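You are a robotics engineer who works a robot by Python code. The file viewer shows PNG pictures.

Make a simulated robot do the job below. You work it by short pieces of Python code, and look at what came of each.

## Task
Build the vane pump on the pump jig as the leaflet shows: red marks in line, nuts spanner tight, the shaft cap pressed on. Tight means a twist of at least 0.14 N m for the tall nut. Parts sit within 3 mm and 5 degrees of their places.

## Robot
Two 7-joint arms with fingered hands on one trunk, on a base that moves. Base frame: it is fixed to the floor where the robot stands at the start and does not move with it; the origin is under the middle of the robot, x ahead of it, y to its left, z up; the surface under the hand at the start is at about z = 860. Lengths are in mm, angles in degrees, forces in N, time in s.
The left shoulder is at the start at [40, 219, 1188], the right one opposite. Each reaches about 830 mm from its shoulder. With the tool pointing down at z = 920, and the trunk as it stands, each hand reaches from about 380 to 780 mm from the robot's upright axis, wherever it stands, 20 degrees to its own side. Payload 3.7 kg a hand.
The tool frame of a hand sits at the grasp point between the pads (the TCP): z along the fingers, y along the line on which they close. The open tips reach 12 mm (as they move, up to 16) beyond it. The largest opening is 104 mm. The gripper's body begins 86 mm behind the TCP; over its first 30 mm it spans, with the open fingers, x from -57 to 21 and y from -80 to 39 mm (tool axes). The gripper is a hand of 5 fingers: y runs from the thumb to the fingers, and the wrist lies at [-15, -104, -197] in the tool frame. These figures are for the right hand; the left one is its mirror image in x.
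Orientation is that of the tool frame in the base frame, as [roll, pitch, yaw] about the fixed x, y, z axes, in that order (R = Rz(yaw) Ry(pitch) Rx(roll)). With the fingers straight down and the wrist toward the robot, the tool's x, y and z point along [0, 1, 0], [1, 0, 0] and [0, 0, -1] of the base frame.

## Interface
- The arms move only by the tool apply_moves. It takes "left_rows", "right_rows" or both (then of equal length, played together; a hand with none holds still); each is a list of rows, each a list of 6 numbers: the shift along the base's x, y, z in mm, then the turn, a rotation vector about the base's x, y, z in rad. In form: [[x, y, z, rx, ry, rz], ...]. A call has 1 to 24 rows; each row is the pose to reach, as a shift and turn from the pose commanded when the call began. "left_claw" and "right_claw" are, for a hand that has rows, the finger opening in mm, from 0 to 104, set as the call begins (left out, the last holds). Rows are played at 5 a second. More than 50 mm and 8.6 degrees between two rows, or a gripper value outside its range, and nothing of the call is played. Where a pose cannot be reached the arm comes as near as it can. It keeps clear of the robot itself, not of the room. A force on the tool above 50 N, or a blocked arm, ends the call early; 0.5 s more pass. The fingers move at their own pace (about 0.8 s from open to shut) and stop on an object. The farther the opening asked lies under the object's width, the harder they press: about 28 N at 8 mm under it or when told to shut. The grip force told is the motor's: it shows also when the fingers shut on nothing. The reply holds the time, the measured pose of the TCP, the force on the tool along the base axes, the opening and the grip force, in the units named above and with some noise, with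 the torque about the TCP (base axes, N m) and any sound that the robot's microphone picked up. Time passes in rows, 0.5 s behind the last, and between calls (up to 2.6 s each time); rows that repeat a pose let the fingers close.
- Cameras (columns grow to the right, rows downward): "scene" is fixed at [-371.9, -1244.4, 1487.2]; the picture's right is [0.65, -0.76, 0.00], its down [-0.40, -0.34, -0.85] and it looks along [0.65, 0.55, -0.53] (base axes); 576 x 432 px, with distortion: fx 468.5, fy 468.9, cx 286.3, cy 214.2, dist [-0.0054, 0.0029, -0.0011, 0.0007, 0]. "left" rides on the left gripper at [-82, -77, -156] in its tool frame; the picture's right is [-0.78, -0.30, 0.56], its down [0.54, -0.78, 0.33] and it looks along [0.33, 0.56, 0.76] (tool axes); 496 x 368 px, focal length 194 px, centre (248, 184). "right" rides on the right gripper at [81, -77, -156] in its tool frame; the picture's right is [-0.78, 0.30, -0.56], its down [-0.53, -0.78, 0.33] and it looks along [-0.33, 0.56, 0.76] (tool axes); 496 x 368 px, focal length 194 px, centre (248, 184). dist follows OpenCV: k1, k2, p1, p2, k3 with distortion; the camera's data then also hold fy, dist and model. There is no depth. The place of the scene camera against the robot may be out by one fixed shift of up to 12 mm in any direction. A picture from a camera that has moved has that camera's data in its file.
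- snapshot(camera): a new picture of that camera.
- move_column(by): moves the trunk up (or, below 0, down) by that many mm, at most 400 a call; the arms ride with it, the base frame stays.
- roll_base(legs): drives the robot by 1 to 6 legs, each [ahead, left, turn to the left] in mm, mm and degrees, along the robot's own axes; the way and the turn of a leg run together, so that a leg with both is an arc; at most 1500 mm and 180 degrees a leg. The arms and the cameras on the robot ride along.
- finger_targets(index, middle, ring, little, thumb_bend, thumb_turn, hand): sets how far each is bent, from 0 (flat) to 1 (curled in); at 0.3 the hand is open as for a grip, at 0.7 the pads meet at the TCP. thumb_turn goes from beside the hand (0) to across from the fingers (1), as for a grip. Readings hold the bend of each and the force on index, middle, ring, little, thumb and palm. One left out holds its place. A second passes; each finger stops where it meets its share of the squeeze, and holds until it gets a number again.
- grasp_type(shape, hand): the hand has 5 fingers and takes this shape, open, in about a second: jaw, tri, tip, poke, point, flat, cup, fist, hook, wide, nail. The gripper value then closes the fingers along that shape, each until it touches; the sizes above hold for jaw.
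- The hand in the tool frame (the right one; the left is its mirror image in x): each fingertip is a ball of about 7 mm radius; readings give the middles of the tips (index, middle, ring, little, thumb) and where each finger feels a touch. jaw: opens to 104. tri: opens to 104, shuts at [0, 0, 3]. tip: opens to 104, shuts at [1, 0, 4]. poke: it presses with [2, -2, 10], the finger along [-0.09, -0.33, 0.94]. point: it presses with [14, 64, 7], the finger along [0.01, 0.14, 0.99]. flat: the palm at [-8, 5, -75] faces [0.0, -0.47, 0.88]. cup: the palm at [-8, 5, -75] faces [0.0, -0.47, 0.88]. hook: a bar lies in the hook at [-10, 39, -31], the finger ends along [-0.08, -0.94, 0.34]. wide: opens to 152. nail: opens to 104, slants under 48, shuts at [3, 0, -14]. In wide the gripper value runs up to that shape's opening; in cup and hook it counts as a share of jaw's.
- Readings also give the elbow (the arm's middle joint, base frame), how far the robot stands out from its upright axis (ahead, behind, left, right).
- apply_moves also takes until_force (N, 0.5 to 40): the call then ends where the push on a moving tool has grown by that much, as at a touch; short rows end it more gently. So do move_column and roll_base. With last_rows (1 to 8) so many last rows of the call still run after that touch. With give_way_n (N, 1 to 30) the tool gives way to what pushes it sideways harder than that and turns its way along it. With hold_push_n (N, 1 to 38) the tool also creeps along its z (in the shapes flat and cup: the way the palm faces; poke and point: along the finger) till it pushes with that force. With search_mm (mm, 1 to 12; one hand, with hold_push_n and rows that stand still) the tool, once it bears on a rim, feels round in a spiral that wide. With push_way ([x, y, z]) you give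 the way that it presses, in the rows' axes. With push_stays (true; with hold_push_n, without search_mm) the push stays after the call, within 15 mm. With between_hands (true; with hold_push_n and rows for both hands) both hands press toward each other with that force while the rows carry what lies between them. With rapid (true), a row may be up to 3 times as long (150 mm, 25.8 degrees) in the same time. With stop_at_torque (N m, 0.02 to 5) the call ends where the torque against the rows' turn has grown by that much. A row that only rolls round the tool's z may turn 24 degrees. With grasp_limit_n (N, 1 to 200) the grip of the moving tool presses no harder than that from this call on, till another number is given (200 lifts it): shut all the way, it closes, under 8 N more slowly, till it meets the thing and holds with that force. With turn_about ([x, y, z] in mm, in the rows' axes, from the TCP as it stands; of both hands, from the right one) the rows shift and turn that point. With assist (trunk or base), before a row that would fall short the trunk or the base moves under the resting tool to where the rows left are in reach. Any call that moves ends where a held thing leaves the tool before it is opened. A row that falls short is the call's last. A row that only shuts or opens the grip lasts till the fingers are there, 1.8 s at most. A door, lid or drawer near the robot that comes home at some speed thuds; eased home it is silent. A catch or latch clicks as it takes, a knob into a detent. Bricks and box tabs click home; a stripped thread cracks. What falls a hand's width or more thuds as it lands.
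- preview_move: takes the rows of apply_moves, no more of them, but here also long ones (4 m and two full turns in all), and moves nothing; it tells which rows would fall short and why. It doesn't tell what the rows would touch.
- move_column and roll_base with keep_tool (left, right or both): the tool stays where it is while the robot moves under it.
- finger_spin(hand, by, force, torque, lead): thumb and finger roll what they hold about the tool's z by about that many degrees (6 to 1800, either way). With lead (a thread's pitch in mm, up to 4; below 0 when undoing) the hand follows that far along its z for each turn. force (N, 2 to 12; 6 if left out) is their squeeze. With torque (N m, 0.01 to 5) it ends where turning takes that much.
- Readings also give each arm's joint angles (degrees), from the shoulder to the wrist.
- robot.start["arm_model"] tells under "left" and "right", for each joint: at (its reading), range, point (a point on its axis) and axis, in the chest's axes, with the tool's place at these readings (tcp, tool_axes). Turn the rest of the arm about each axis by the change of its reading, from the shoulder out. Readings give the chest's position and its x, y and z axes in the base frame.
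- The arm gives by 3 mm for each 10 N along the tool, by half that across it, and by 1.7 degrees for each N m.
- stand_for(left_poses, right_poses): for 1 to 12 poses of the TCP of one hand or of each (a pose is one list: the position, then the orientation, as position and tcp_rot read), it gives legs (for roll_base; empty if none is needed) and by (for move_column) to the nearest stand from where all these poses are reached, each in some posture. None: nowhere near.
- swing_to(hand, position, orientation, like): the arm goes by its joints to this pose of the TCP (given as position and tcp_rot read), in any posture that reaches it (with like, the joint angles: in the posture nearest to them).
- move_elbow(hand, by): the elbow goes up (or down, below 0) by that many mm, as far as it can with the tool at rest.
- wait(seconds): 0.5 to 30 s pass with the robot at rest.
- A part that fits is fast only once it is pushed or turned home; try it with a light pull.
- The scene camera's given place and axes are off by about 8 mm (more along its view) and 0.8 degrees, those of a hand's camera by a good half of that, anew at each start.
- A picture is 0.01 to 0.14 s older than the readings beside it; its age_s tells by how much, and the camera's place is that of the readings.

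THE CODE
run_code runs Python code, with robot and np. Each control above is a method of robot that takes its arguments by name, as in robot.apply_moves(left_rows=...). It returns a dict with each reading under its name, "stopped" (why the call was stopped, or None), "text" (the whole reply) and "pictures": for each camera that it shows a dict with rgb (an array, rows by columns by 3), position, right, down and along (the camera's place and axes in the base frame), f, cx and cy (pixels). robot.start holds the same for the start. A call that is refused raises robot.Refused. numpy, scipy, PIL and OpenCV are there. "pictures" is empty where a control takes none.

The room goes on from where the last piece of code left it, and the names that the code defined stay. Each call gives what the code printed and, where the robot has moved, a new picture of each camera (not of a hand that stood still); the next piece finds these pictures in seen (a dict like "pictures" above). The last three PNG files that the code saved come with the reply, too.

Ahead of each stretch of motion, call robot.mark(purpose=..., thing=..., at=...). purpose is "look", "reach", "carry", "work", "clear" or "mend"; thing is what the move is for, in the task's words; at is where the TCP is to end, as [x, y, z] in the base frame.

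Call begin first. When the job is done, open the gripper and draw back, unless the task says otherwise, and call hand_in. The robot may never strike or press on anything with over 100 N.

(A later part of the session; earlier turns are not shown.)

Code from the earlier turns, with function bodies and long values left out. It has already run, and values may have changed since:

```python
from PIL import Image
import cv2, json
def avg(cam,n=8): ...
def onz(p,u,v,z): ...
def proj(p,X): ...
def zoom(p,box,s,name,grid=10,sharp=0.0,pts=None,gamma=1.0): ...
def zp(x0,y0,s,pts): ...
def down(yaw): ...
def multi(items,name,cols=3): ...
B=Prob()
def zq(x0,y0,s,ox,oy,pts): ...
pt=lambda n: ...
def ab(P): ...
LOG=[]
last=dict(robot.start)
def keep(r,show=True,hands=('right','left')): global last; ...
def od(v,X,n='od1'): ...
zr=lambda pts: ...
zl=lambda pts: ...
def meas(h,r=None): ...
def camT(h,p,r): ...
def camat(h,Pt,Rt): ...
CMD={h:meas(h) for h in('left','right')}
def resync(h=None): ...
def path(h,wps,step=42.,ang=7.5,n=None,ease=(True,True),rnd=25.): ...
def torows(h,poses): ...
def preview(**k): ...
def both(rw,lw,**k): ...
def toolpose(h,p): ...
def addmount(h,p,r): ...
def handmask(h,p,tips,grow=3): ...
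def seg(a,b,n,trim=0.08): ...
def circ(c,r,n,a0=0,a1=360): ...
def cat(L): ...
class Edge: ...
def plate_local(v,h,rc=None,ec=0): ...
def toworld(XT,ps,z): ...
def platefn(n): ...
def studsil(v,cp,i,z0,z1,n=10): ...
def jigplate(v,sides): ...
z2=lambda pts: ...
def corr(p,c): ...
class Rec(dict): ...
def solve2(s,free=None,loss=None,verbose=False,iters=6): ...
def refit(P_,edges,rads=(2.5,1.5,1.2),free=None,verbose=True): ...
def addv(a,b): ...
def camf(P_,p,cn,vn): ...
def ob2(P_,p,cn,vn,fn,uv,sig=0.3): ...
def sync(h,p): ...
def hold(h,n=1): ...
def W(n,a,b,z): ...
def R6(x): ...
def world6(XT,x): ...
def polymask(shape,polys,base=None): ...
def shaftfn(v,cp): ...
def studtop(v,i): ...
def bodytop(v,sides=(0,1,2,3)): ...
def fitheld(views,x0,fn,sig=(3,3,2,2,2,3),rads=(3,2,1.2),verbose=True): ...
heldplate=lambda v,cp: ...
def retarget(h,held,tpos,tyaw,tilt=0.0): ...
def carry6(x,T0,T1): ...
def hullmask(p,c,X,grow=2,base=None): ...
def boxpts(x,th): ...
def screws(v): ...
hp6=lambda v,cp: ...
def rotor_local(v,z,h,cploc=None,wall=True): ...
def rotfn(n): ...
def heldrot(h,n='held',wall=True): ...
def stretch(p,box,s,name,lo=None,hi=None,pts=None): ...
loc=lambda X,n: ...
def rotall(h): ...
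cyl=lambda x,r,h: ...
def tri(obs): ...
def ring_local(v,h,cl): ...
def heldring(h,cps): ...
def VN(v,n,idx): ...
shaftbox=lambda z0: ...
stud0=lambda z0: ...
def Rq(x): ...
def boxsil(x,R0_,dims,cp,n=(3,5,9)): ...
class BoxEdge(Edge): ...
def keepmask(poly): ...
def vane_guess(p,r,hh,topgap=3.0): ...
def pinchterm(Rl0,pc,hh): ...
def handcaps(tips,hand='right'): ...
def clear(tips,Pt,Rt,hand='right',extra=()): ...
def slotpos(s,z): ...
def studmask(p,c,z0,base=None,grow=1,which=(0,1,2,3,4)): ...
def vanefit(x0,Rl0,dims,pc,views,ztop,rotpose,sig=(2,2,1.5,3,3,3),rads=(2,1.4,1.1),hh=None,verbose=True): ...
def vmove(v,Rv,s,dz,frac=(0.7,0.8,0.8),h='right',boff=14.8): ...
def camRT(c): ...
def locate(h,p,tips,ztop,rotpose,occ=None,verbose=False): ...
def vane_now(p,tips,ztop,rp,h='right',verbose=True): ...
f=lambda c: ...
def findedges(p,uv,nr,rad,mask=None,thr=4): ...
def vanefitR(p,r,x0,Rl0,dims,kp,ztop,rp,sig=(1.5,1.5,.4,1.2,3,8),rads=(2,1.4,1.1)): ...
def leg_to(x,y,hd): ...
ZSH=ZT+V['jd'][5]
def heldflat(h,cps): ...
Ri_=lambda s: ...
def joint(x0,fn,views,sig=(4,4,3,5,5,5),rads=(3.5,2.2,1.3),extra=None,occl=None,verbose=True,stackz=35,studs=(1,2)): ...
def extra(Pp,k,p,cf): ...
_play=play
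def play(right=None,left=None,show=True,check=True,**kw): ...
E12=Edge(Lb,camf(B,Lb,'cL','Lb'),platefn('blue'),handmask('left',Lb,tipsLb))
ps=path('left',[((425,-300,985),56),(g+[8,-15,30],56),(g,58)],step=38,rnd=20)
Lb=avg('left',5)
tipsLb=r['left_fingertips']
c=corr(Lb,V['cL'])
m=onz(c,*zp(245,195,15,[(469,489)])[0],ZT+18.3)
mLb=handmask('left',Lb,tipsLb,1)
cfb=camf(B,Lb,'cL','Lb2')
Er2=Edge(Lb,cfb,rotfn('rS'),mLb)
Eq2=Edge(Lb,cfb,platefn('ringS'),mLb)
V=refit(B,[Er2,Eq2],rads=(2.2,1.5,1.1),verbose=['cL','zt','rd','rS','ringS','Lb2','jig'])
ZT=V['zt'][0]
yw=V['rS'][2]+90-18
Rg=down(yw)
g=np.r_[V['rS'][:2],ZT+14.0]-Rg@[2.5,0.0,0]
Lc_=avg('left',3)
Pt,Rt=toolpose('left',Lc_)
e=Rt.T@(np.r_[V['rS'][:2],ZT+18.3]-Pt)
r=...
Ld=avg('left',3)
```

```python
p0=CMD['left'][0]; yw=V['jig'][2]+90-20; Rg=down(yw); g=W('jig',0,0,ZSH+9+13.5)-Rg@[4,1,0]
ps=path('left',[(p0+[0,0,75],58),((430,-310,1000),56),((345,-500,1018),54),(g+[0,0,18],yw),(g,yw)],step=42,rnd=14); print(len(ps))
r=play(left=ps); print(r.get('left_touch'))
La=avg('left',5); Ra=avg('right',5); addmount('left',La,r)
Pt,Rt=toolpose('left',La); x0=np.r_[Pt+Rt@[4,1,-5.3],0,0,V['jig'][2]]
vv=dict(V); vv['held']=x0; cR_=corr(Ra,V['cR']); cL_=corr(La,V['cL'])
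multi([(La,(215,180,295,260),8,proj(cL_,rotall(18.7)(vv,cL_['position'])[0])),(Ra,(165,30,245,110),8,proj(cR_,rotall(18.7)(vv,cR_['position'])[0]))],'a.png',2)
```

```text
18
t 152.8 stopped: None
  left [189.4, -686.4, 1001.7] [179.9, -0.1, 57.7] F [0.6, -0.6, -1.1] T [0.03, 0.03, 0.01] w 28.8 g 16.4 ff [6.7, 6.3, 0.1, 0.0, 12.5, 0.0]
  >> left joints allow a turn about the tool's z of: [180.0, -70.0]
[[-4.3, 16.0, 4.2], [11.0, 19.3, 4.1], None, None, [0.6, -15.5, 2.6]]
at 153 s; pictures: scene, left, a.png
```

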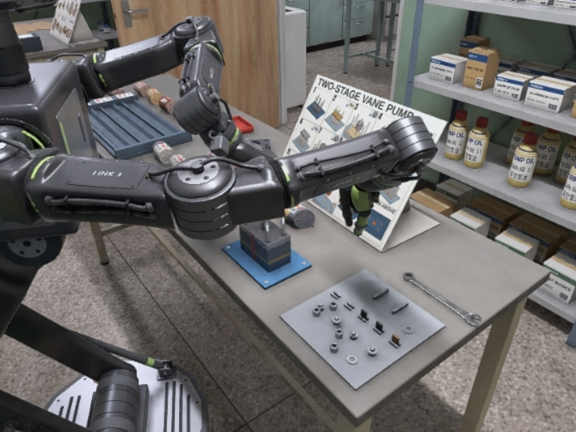

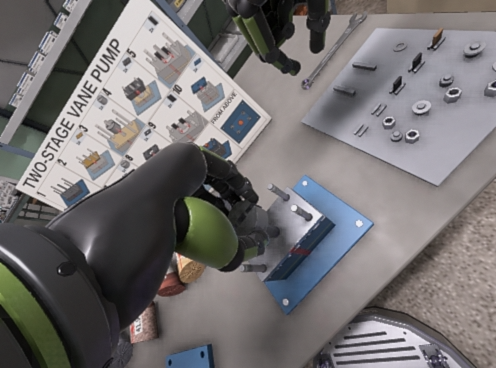

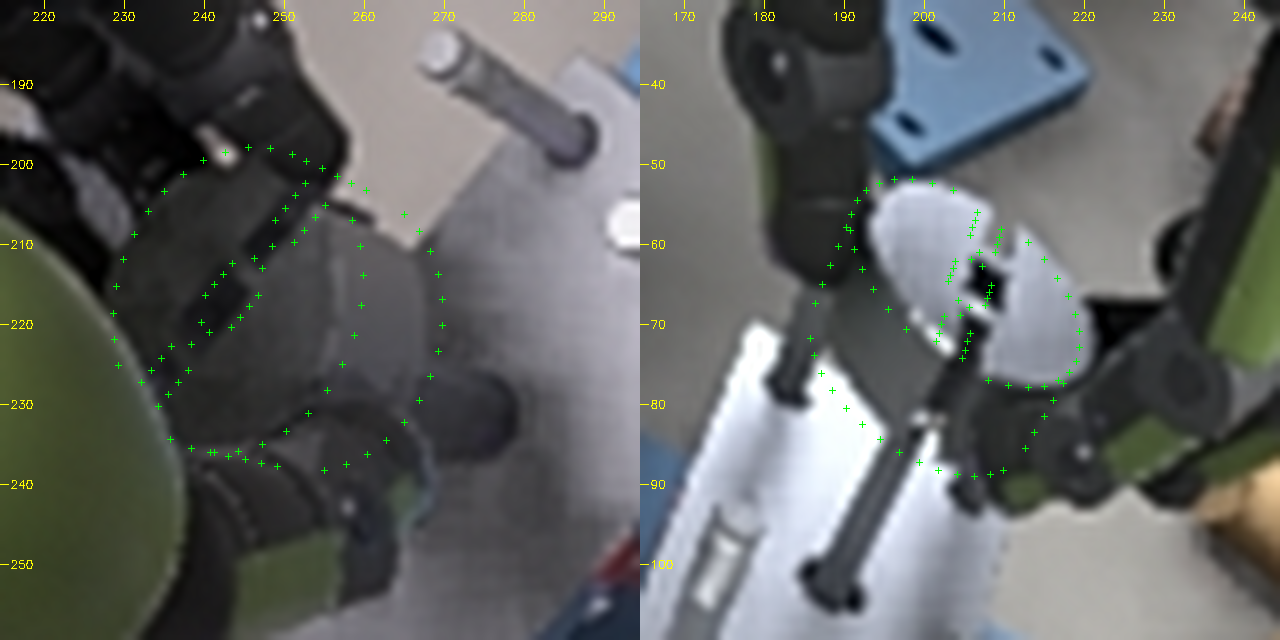

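```python
def extra(Pp,k,p,cf):
    if k==0: L=[(0,0,0),(0,-13,0)]; uv=zp(215,180,8,[(211,299),(284,220)]); sg=[.35,.5]
    else: L=[(0,0,0),(0,-13,0)]; uv=zq(165,30,8,640,0,[(984,287),(970,345)]); sg=[.3,.6]
    Pp.terms.append(lambda v:(proj(cf(v),np.array(L)@R6(v['held']).T+v['held'][:3])-uv)/np.array(sg)[:,None])
x1=x0+[1.2,1,0,0,0,6]
mRx=polymask((368,496),[[(175,30),(196,30),(193,56),(190,66),(178,66)],[(221,65),(245,55),(245,95),(209,95),(209,80),(219,79)]])
v,es,Pp=joint(x1,rotall(18.7),[('left',La,r['left_fingertips'],None),('right',Ra,r['right_fingertips'],mRx)],extra=extra,occl=cyl(x0,20,20),stackz=73,rads=(3,2.2,1.6,1.2),sig=(4,4,3,4,4,8))
Image.fromarray(np.hstack([es[0].show(v,(220,190,280,250),11,'a.png',gamma=.6),es[3].show(v,(175,42,235,102),11,'a.png',gamma=.8)])).save('a.png')
print('bottom',loc(v['held'][:3]+R6(v['held'])@[0,0,-18.7],'jig')+[0,0,ZT])
```

```text
held [ 192.94 -680.2  1007.51   -1.33    1.29  -11.55] +- [0.16 0.19 0.25 0.52 0.65 0.53]
vw0 [ 0.14  0.01 -0.08  0.31 -0.46  0.32  0.   -0.    0.  ] +- [0.05 0.05 0.06 0.22 0.22 0.29 0.   0.   0.  ]
vw1 [ 0.01 -0.11 -0.04 -0.15  0.2  -0.55 -0.    0.   -0.  ] +- [0.05 0.05 0.06 0.27 0.29 0.32 0.   0.   0.  ]
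wrms 0.601 265
rel jig [   0.77   -2.34 1007.51] tilt [-1.33  1.29] dyaw 0.4855016765509017
bottom [  0.36  -2.78 988.82]
at 153 s; pictures: a.png
```

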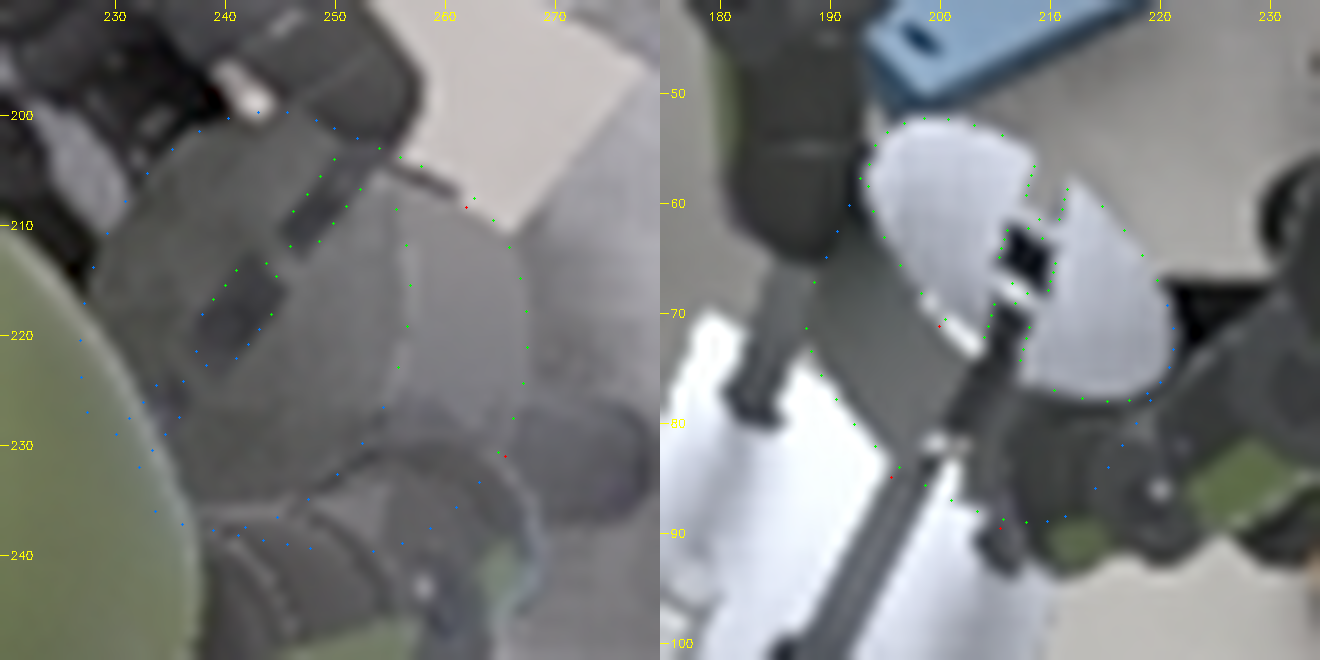

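```python
import inspect
print(last['left_position'],last['left_tcp_rot'],last['left_fingertips'],last['left_width'])
pl=avg('left'); pr=avg('right')
print(toolpose('left',pl)[0], toolpose('right',pr)[0])
zoom(pl,(150,80,400,300),4,'a.png',gamma=0.8); zoom(pr,(150,60,400,280),4,'b.png',gamma=0.8)
```

```text
[189.4, -686.4, 1001.7] [179.9, -0.1, 57.7] [[-6.2, 20.7, 3.6], [11.2, 23.2, 4.5], [27.8, 16.4, 0.5], [41.5, 18.2, -11.2], [0.7, -19.9, 1.5]] 28.8
[ 187.88 -684.82 1002.65] [ 233.38 -865.87 1005.47]
at 153 s; pictures: a.png, b.png
```

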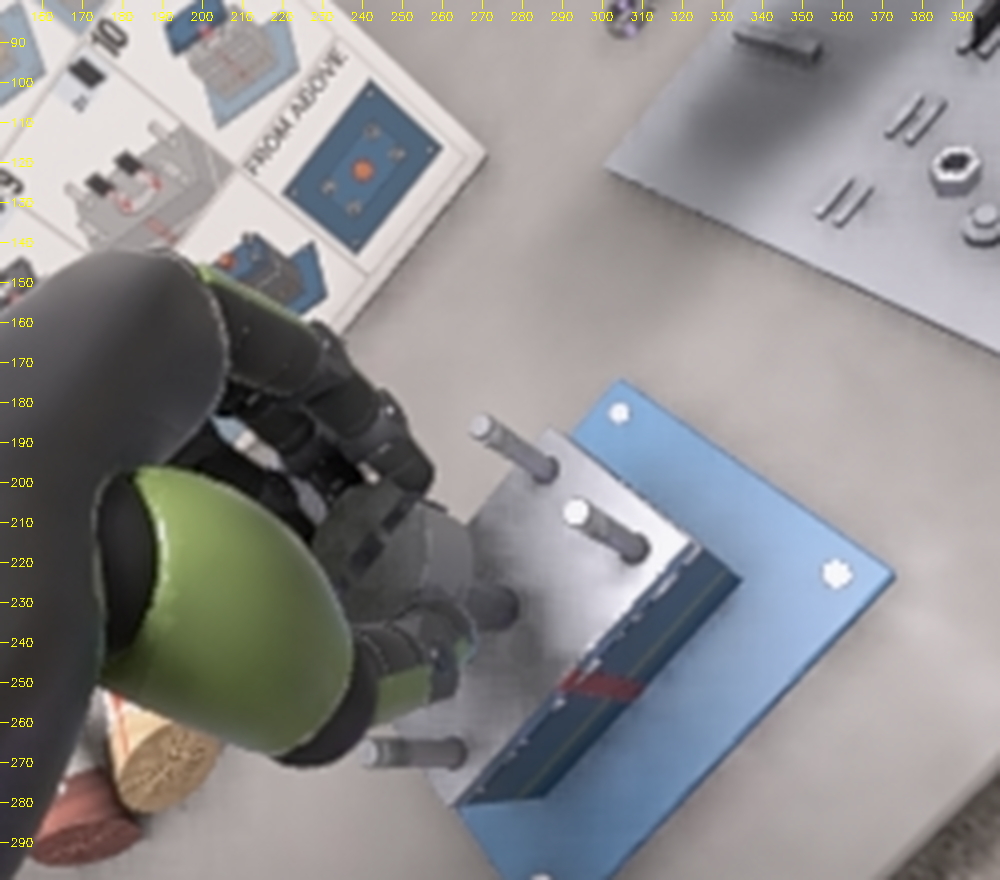

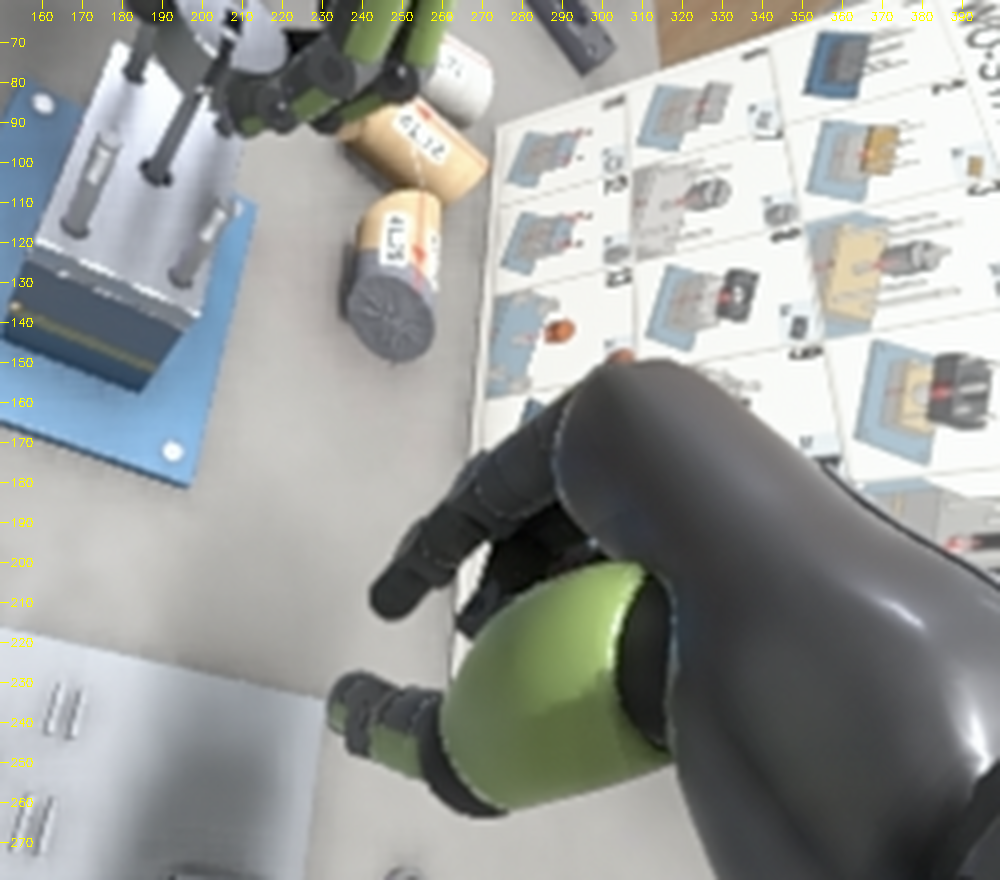

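```python
hb=v['held'].copy(); hb[:3]+=R6(hb)@np.array([0,0,-18.7])
tp,tR=retarget('left',hb,W('jig',0,0,ZSH+2.5),V['jig'][2],0.7)
print(tp-CMD['left'][0])
T0=CMD['left']
robot.mark(purpose='carry',thing='short rotor',at=[190,-683,946])
ps=[(np.r_[tp[:2],T0[0][2]-0.5],tR),(np.r_[tp[:2],tp[2]+2],tR),(tp,tR)]
r=play(left=ps)
x0=carry6(v['held'],T0,CMD['left'])
pl=avg('left'); pr=avg('right')
print(x0)
print([ (k,type(globals()[k])) for k in ['mL','mR','m','ml','mr','views','es','occ'] if k in globals()])
```

```text
[-0.03  2.64 -6.42]
t 154.2 stopped: None
  left [190.2, -680.4, 995.8] [179.4, -1.3, 57.7] F [-0.3, -0.4, -0.8] T [0.0, -0.02, -0.05] w 29.0 g 16.3 ff [7.7, 7.5, 0.0, 0.0, 13.2, 0.1]
  >> left joints allow a turn about the tool's z of: [190.0, -80.0]
[ 192.82 -677.65 1001.16   -0.4     0.39  -12.03]
[('m', <class 'numpy.ndarray'>), ('es', <class 'list'>)]
at 154 s; pictures: scene, left
```

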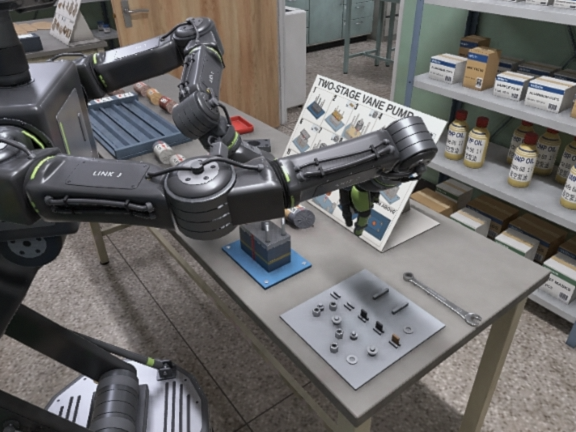

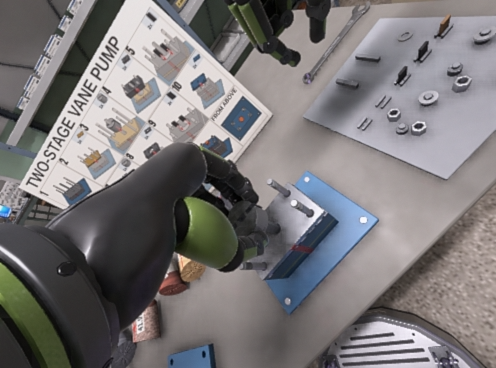

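```python
tl=last['left_fingertips']; tr=last['right_fingertips']
print(toolpose('left',pl)[0])
x0[:3]+= toolpose('left',pl)[0]-np.array([187.88,-684.82,1002.65])-(CMD['left'][0]-T0[0])
print(x0)
zoom(pl,(200,160,330,290),8,'a.png',gamma=0.7); zoom(pr,(150,30,280,130),8,'b.png',gamma=0.7)
```

```text
[ 189.71 -682.11  995.19]
[ 194.68 -677.58 1000.12   -0.4     0.39  -12.03]
at 154 s; pictures: a.png, b.png
```

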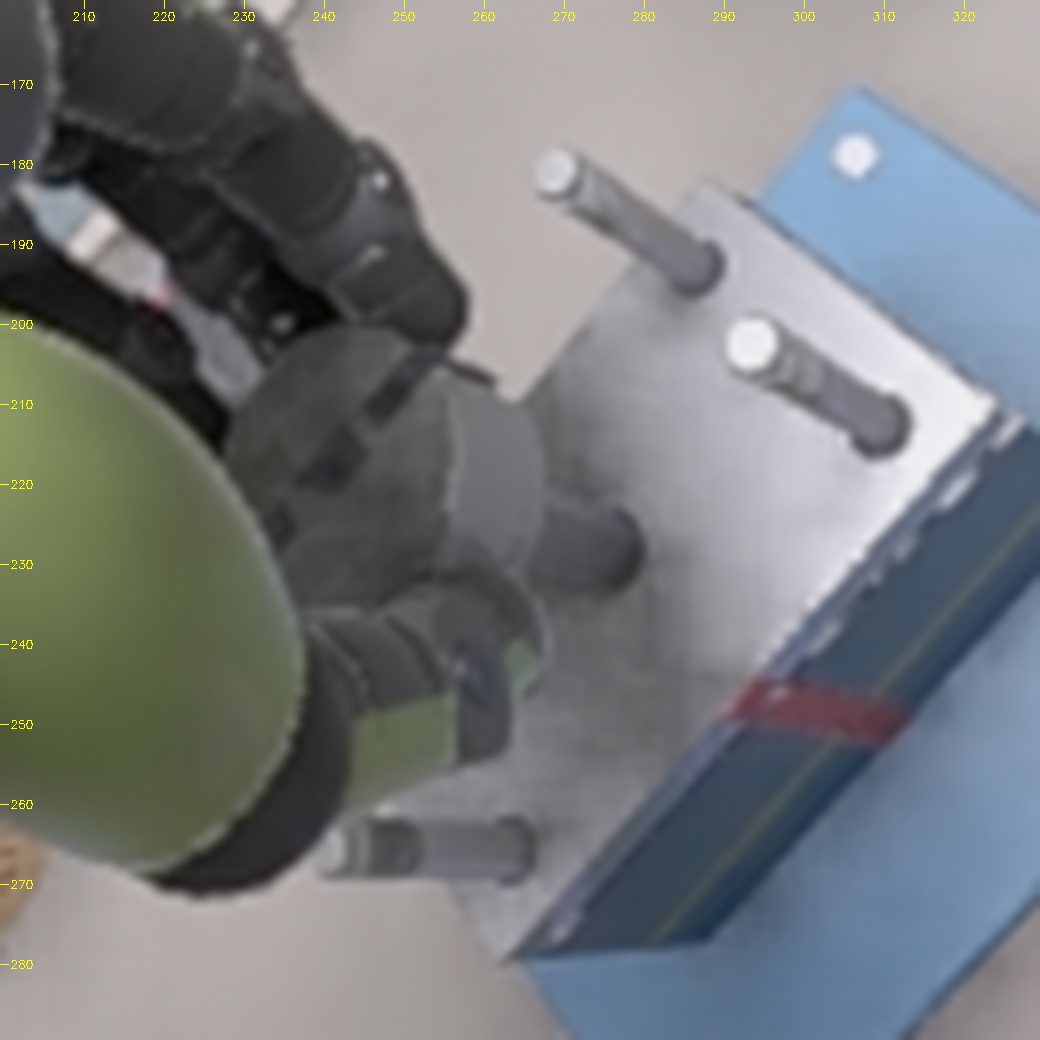

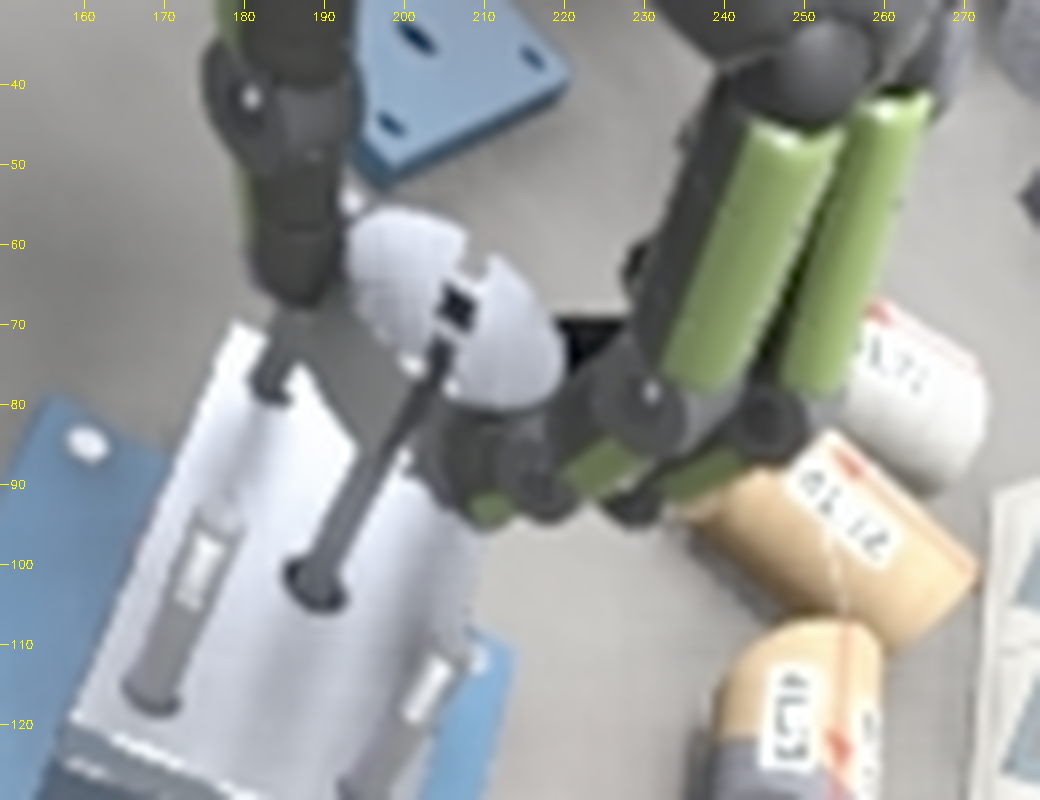

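```python
mR=np.zeros((368,496),np.uint8)
for poly in [[(174,0),(196,0),(194,50),(192,60),(190,69),(180,69)],[(201,81),(219,79),(228,60),(240,0),(280,0),(260,90),(210,98),(200,88)]]:
    cv2.fillPoly(mR,[np.int32(poly)],1)
x0=carry6(v['held'],T0,CMD['left'])
occ=cyl(x0[:3]-[0,0,18.7],19,18.7) if False else np.array([x0[:3]+[19*np.cos(a),19*np.sin(a),z] for a in np.arange(0,6.3,.4) for z in(0,-18.7)])
v,es,Pp=joint(x0,rotall(18.7),[('left',pl,tl,None),('right',pr,tr,mR)],occl=occ,stackz=73)
hb=v['held'].copy(); hb[:3]+=R6(hb)@np.array([0,0,-18.7]); print('bottom',loc(hb[:3],'jig')+[0,0,ZT])
for k,(p,cn,box,nm) in enumerate([(pl,'cL',(200,160,330,290),'a.png'),(pr,'cR',(150,30,280,130),'b.png')]):
    c=corr(corr(p,V[cn]),v['vw%d'%k]); X=rotall(18.7)(v,c['position'])
    X=X[0] if isinstance(X,tuple) else X
    zoom(p,box,8,nm,gamma=0.7,pts=proj(c,np.array(X).reshape(-1,np.array(X).shape[-1])[:,:3]))
```

```text
held [ 194.35 -676.43  999.85   -0.77    0.92  -13.08] +- [0.17 0.22 0.26 0.64 0.78 0.54]
vw0 [ 0.03  0.03 -0.08  0.21  0.14  0.25  0.   -0.    0.  ] +- [0.05 0.05 0.06 0.22 0.22 0.29 0.   0.   0.  ]
vw1 [ 0.   -0.11 -0.07 -0.23  0.35 -0.47 -0.    0.   -0.  ] +- [0.05 0.05 0.06 0.27 0.28 0.32 0.   0.   0.  ]
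wrms 0.572 247
rel jig [  1.37   1.64 999.85] tilt [-0.77  0.92] dyaw -1.0506999112516464
bottom [  1.06   1.4  981.16]
at 154 s; pictures: a.png, b.png
```

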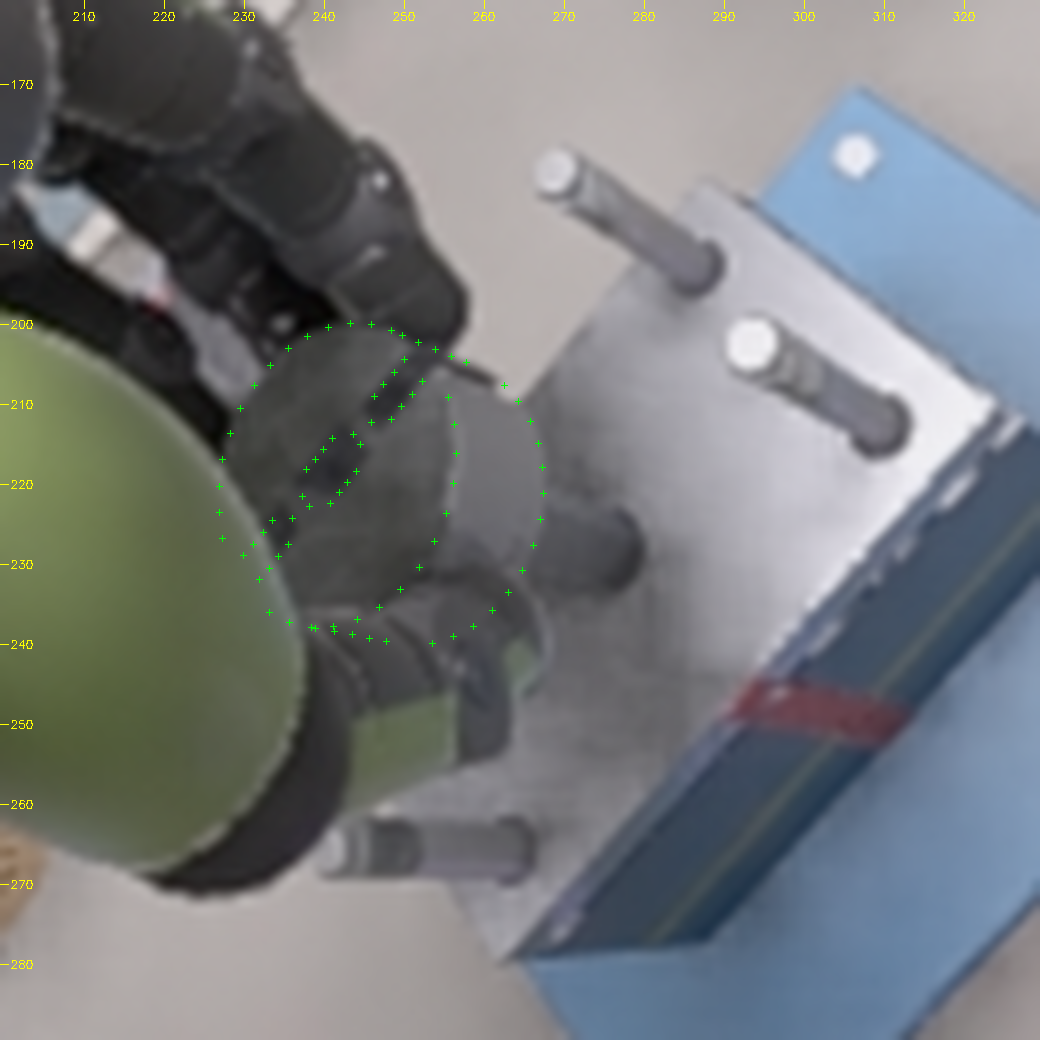

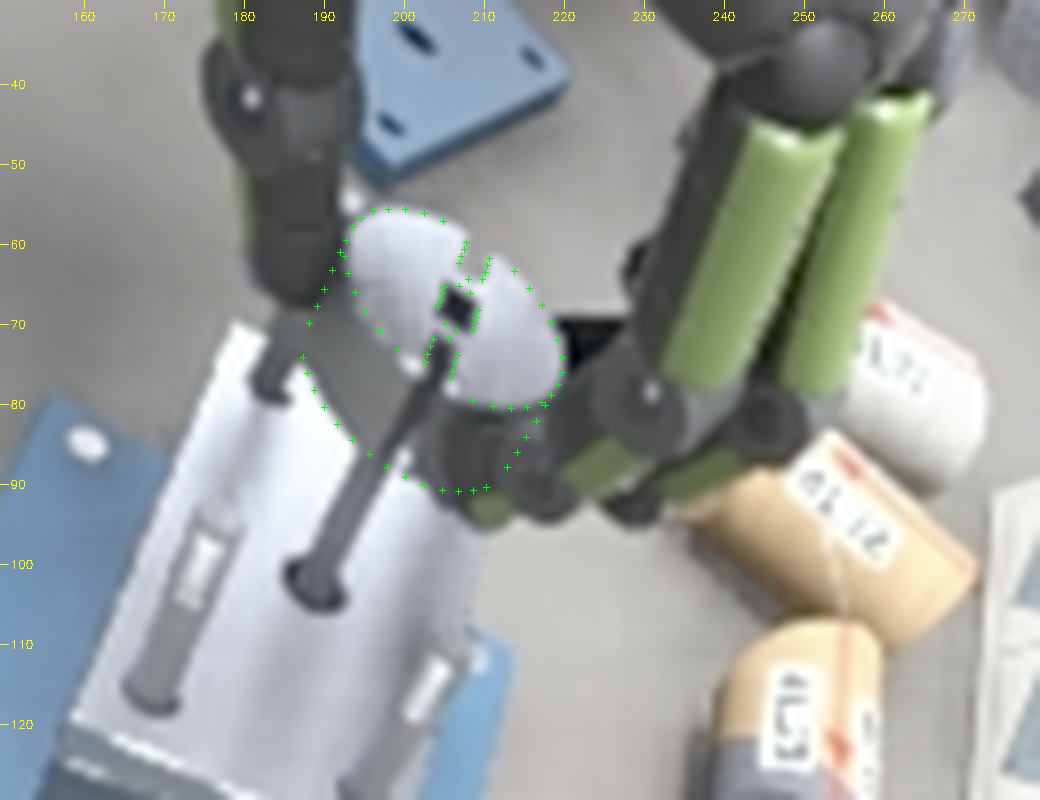

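```python
tp,tR=retarget('left',hb,W('jig',0.25,0.35,hb[2]),V['jig'][2]-0.3,0.5)
print(tp-CMD['left'][0])
ps=[(tp,tR)]+[(tp+[0,0,-d],tR) for d in (2,4.5,8,12)]
r=play(left=ps,until_force=3.5)
```

```text
[-1.13 -0.98 -0.05]
t 155.5 stopped: None
  left [189.2, -682.7, 982.5] [179.1, -1.8, 58.1] F [-1.0, -0.7, -1.0] T [0.03, -0.02, 0.0] w 28.9 g 16.0 ff [8.5, 7.1, 0.0, 0.0, 12.8, 0.0]
  >> left joints allow a turn about the tool's z of: [190.0, -70.0]
at 156 s; pictures: scene, left
```

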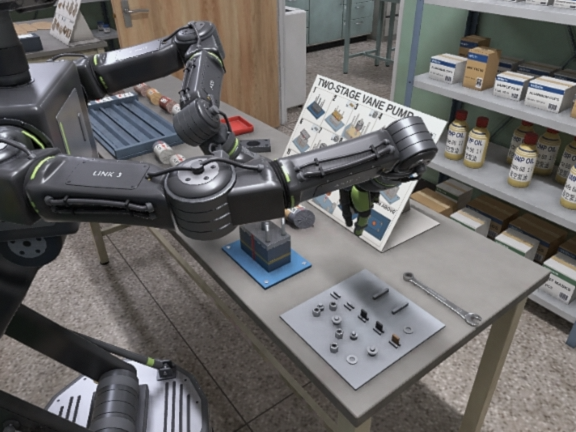

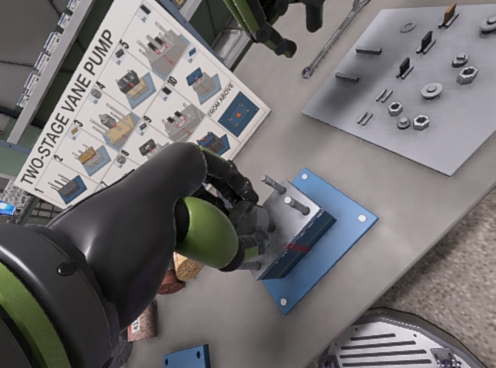

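```python
Pt,Rt=CMD['left']
tips=np.array(last['left_fingertips'])
Pm=np.array([189.0,-683.0,946])
for t in tips: print(loc(Pm+Rt@t,'jig')+[0,0,ZT])
```

```text
[ 14.26 -19.21 941.79]
[ 22.69  -3.97 942.54]
[ 22.33  14.73 946.56]
[ 28.37  26.74 958.69]
[-22.69  -0.15 942.76]
at 156 s; pictures: none, as the robot has not moved
```

```python
for z in (975,965,955,946): print(z,clear(tips,np.array([189.2,-683.0,z]),Rt,'left'))
# opened
for k in (6,9):
    t2=tips.copy(); t2[:4,1]+=k; t2[4,1]-=k
    print(k,clear(t2,np.array([189.2,-683.0,946]),Rt,'left'))
```

```text
975 [(9.1, 'f0d', 'stud2'), (9.4, 'f0m', 'stud2'), (10.0, 'f3d', 'stud3'), (12.3, 'td', 'shaft+')]
965 [(6.6, 'f0m', 'stud2'), (7.4, 'f3d', 'stud3'), (7.7, 'f0d', 'stud2'), (12.3, 'td', 'shaft+')]
955 [(5.9, 'f0m', 'stud2'), (7.4, 'f3d', 'stud3'), (7.7, 'f0d', 'stud2'), (12.1, 'f0p', 'stud2')]
946 [(5.6, 'f0m', 'stud2'), (6.3, 'f0p', 'stud2'), (7.4, 'f3d', 'stud3'), (7.7, 'f0d', 'stud2')]
6 [(7.0, 'f0m', 'stud2'), (8.0, 'f0p', 'stud2'), (8.2, 'f0d', 'stud2'), (12.5, 'f3d', 'stud3')]
9 [(7.8, 'f0m', 'stud2'), (8.6, 'f0d', 'stud2'), (9.0, 'f0p', 'stud2'), (15.2, 'f3d', 'stud3')]
at 156 s; pictures: none, as the robot has not moved
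```

```python
Pt,Rt=CMD['left']
ps=[(Pt+[0,0,-d],Rt) for d in (5,10,15,20,25,30,33,35.5,37.5,39)]
r=play(left=ps,until_force=5)
pl=avg('left'); pr=avg('right')
print(toolpose('left',pl)[0])
zoom(pl,(200,140,360,290),6,'a.png',gamma=0.7); zoom(pr,(140,30,280,170),7,'b.png',gamma=0.7)
```

```text
t 158.1 stopped: stopped in row 10 (left hand): the force on the tool changed by as much as was asked; the commanded pose now lies on the row's line, as far along as the tool got
  left [189.8, -682.1, 948.8] [179.4, -1.8, 58.1] F [0.1, -1.2, -0.8] T [0.01, 0.01, -0.04] w 28.9 g 15.8 ff [8.0, 8.0, 0.0, 0.0, 13.7, 0.0]
  >> left joints allow a turn about the tool's z of: [190.0, -70.0] | stopped in row 10 (left hand): the force on the tool changed by as much as was asked; the commanded pose now lies on the row's line, as far along as the tool got
[ 188.03 -681.57  949.6 ]
at 158 s; pictures: scene, left, a.png, b.png
```

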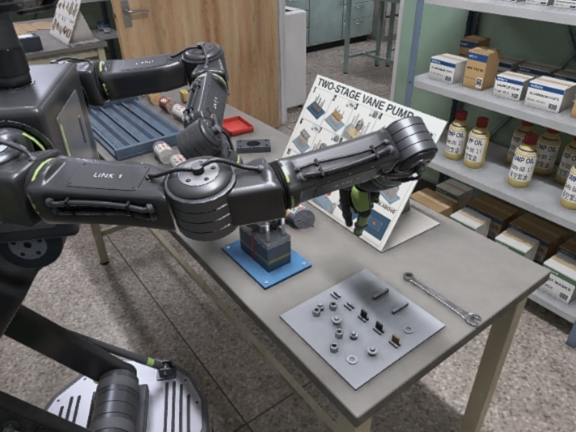

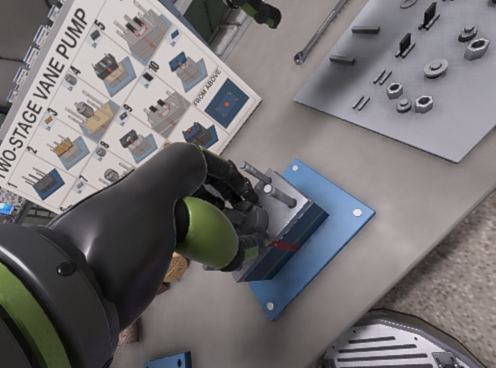

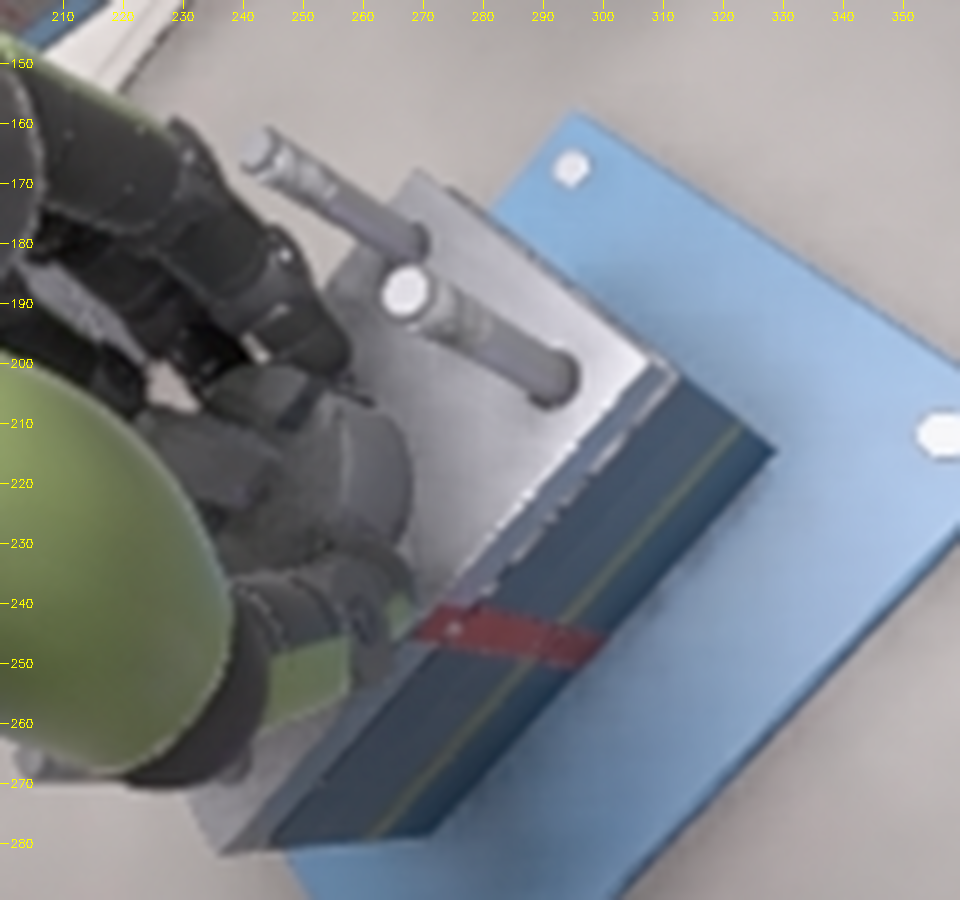

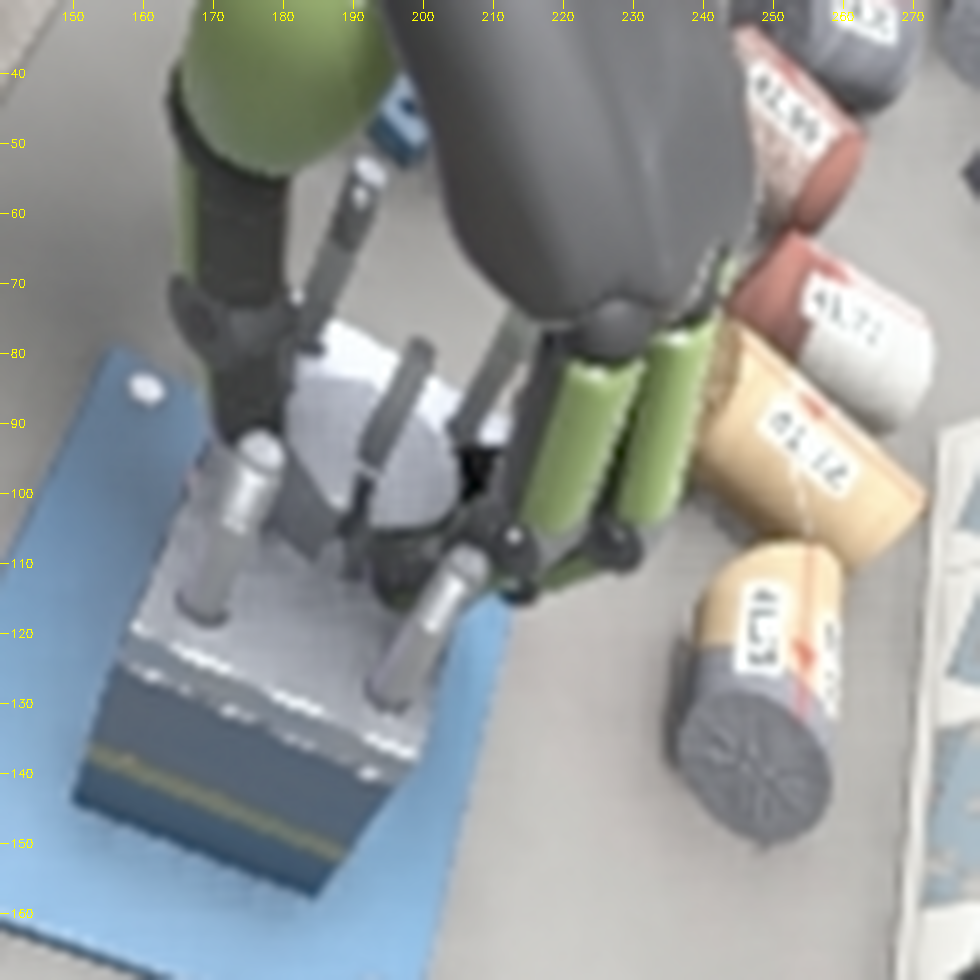

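```python
for i,l in enumerate(LOG):
    for h in ('left','right'):
        g=l.get(h+'_finger_force')
        if g and g>10 and l.get(h+'_width',0)>40:
            print(i,l['clock'],h,l[h+'_position'],l[h+'_tcp_rot'][2],'w',l[h+'_width'],'g',g,l[h+'_finger forces'],np.round(np.array(l[h+'_fingertips'])[:,1]),l[h+'_ft_force'])
```

```text
3 11.1 right [230.7, -935.7, 880.3] 70.6 w 51.0 g 11.8 [9.7, 6.4, 1.9, 0.0, 15.2, 0.0] [ 34.  34.  34.  30. -33.] [2.1, -1.4, 0.5]
20 52.0 right [429.3, -951.2, 877.8] 153.2 w 48.1 g 28.1 [13.9, 7.9, 3.3, 0.3, 27.4, 0.0] [ 33.  34.  34.  34. -33.] [-2.6, -1.1, 0.7]
21 53.8 right [426.4, -956.5, 914.3] 153.1 w 46.4 g 21.8 [11.2, 6.4, 3.3, 0.7, 21.6, 0.1] [ 33.  34.  34.  34. -33.] [0.1, 0.7, -9.4]
22 58.2 right [194.0, -677.5, 1007.1] 77.9 w 46.4 g 22.1 [11.7, 6.4, 3.0, 1.1, 22.1, 0.1] [ 33.  34.  34.  34. -33.] [0.4, 0.5, -10.0]
23 60.7 right [193.1, -679.6, 980.0] 78.8 w 46.5 g 23.1 [12.1, 5.9, 2.9, 1.6, 22.0, 0.1] [ 34.  34.  34.  32. -33.] [0.9, 0.9, -9.3]
24 62.8 right [193.4, -679.1, 943.8] 78.8 w 46.5 g 22.6 [12.2, 5.9, 2.9, 1.8, 22.2, 0.0] [ 33.  34.  34.  32. -33.] [0.3, 1.9, -8.8]
25 65.3 right [192.6, -678.7, 915.4] 78.8 w 47.1 g 23.2 [12.3, 6.2, 3.2, 2.4, 22.4, 0.1] [ 33.  34.  34.  33. -33.] [1.3, 0.8, -5.7]
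62 127.6 left [560.1, -392.6, 871.7] 11.4 w 49.4 g 19.1 [11.1, 6.3, 2.5, 0.1, 20.1, 0.1] [ 33.  34.  31.  30. -34.] [-0.4, -0.1, -0.3]
63 128.9 left [559.2, -386.5, 907.6] 11.5 w 49.9 g 16.6 [9.6, 5.5, 1.3, 0.0, 15.8, 0.0] [ 33.  33.  30.  29. -34.] [0.6, -0.2, -5.1]
64 133.1 left [193.2, -681.3, 1001.5] 77.1 w 49.3 g 15.8 [9.0, 5.0, 1.0, 0.0, 14.8, 0.0] [ 33.  33.  29.  29. -34.] [0.8, -0.5, -4.9]
65 134.5 left [195.1, -677.7, 995.2] 76.5 w 49.6 g 16.2 [8.6, 4.7, 1.1, 0.1, 14.7, 0.0] [ 33.  33.  29.  29. -34.] [1.1, 0.1, -4.9]
66 138.2 left [190.4, -677.4, 947.4] 76.9 w 40.9 g 12.5 [8.0, 0.0, 0.1, 0.8, 10.8, 0.1] [ 30.  24.  24.  30. -30.] [-3.9, 0.7, -3.0]
at 158 s; pictures: none, as the robot has not moved
```

```python
Pt,Rt=CMD['left']; print(Pt)
t2=tips.copy(); t2[:4,1]+=19; t2[4,1]-=19
print(clear(t2,np.array([189.2,-683.0,947]),Rt,'left'))
yawS=V['ringS'][2]+90
RS=down(yawS); 
pk=np.r_[V['ringS'][:2],0]-RS[:,0]*7; pk[2]=ZT+14
print(yawS,pk)
wps=[(np.r_[Pt[:2],1012],None),(np.array([345,-500,1020.]),40),(np.array([450,-320,1000.]),0),(np.r_[pk[:2],950],yawS),(np.r_[pk[:2],915],yawS)]
ps=[(Pt+[0,0,-1.5],Rt)]+path('left',wps,step=46,ang=8)
print(len(ps)); 
for p_,R_ in ps: print(np.round(p_),round(np.degrees(np.arctan2(R_[1,0],R_[0,0]))))
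pv=preview(left=ps)
```

```text
[ 189.8 -682.1  948.8]
[(10.5, 'f0d', 'stud2'), (10.8, 'f0m', 'stud2'), (12.3, 'f0p', 'stud2'), (24.7, 'f3d', 'stud3')]
-44.0748575925094 [ 569.59 -261.27  874.17]
21
[ 190. -682.  947.] 58
[ 190. -682.  969.] 58
[ 192. -679. 1003.] 58
[ 219. -648. 1013.] 55
[ 247. -615. 1015.] 51
[ 276. -581. 1016.] 48
[ 304. -548. 1018.] 45
[ 333. -514. 1019.] 41
[ 357. -479. 1018.] 35
[ 377. -444. 1014.] 28
[ 397. -410. 1010.] 20
[ 418. -376. 1006.] 12
[ 438. -341. 1002.] 5
[ 458. -317.  997.] -3
[ 479. -306.  988.] -11
[ 499. -296.  979.] -18
[ 520. -286.  971.] -26
[ 541. -275.  962.] -33
[ 561. -265.  953.] -41
[ 570. -261.  928.] -44
[ 570. -261.  915.] -44
every row is in reach
left fingertips at the last pose, as now bent (base frame): [[552.0, -271.0, 911.0], [562.0, -285.0, 911.0], [579.0, -291.0, 915.0], [588.0, -302.0, 927.0], [584.0, -245.0, 912.0]]
at 158 s; pictures: scene
```

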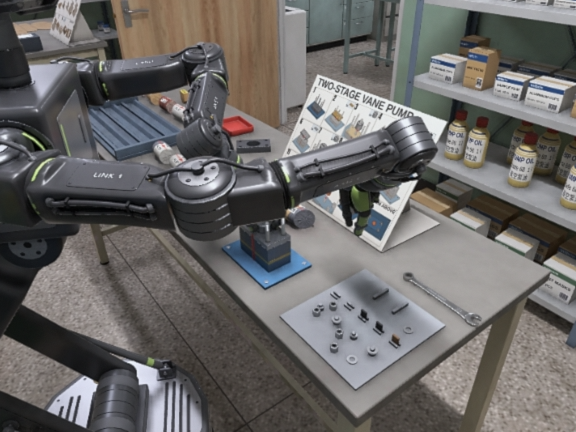

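```python
robot.mark(purpose='clear',thing='short rotor',at=[190,-682,1003])
ps=[(Pt+[0,0,-1.8],Rt),(Pt+[0,0,1],Rt)]+ps[1:]
robot.mark(purpose='reach',thing='short ring',at=[float(pk[0]),float(pk[1]),874.])
r=play(left=ps,left_claw=68)
pl=avg('left'); pr=avg('right')
zoom(pl,(150,120,390,340),4,'a.png',gamma=0.7); zoom(pr,(140,30,280,170),7,'b.png',gamma=0.7)
```

```text
t 163.7 stopped: None
  left [569.5, -259.5, 912.3] [179.6, 0.1, -43.7] F [0.2, 0.2, -0.3] T [-0.01, 0.03, -0.01] w 67.0 g 0.1 ff [0.0, 0.0, 0.0, 0.0, 0.1, 0.0]
  >> left joints allow a turn about the tool's z of: [30.0, -270.0]
at 164 s; pictures: scene, left, a.png, b.png
```

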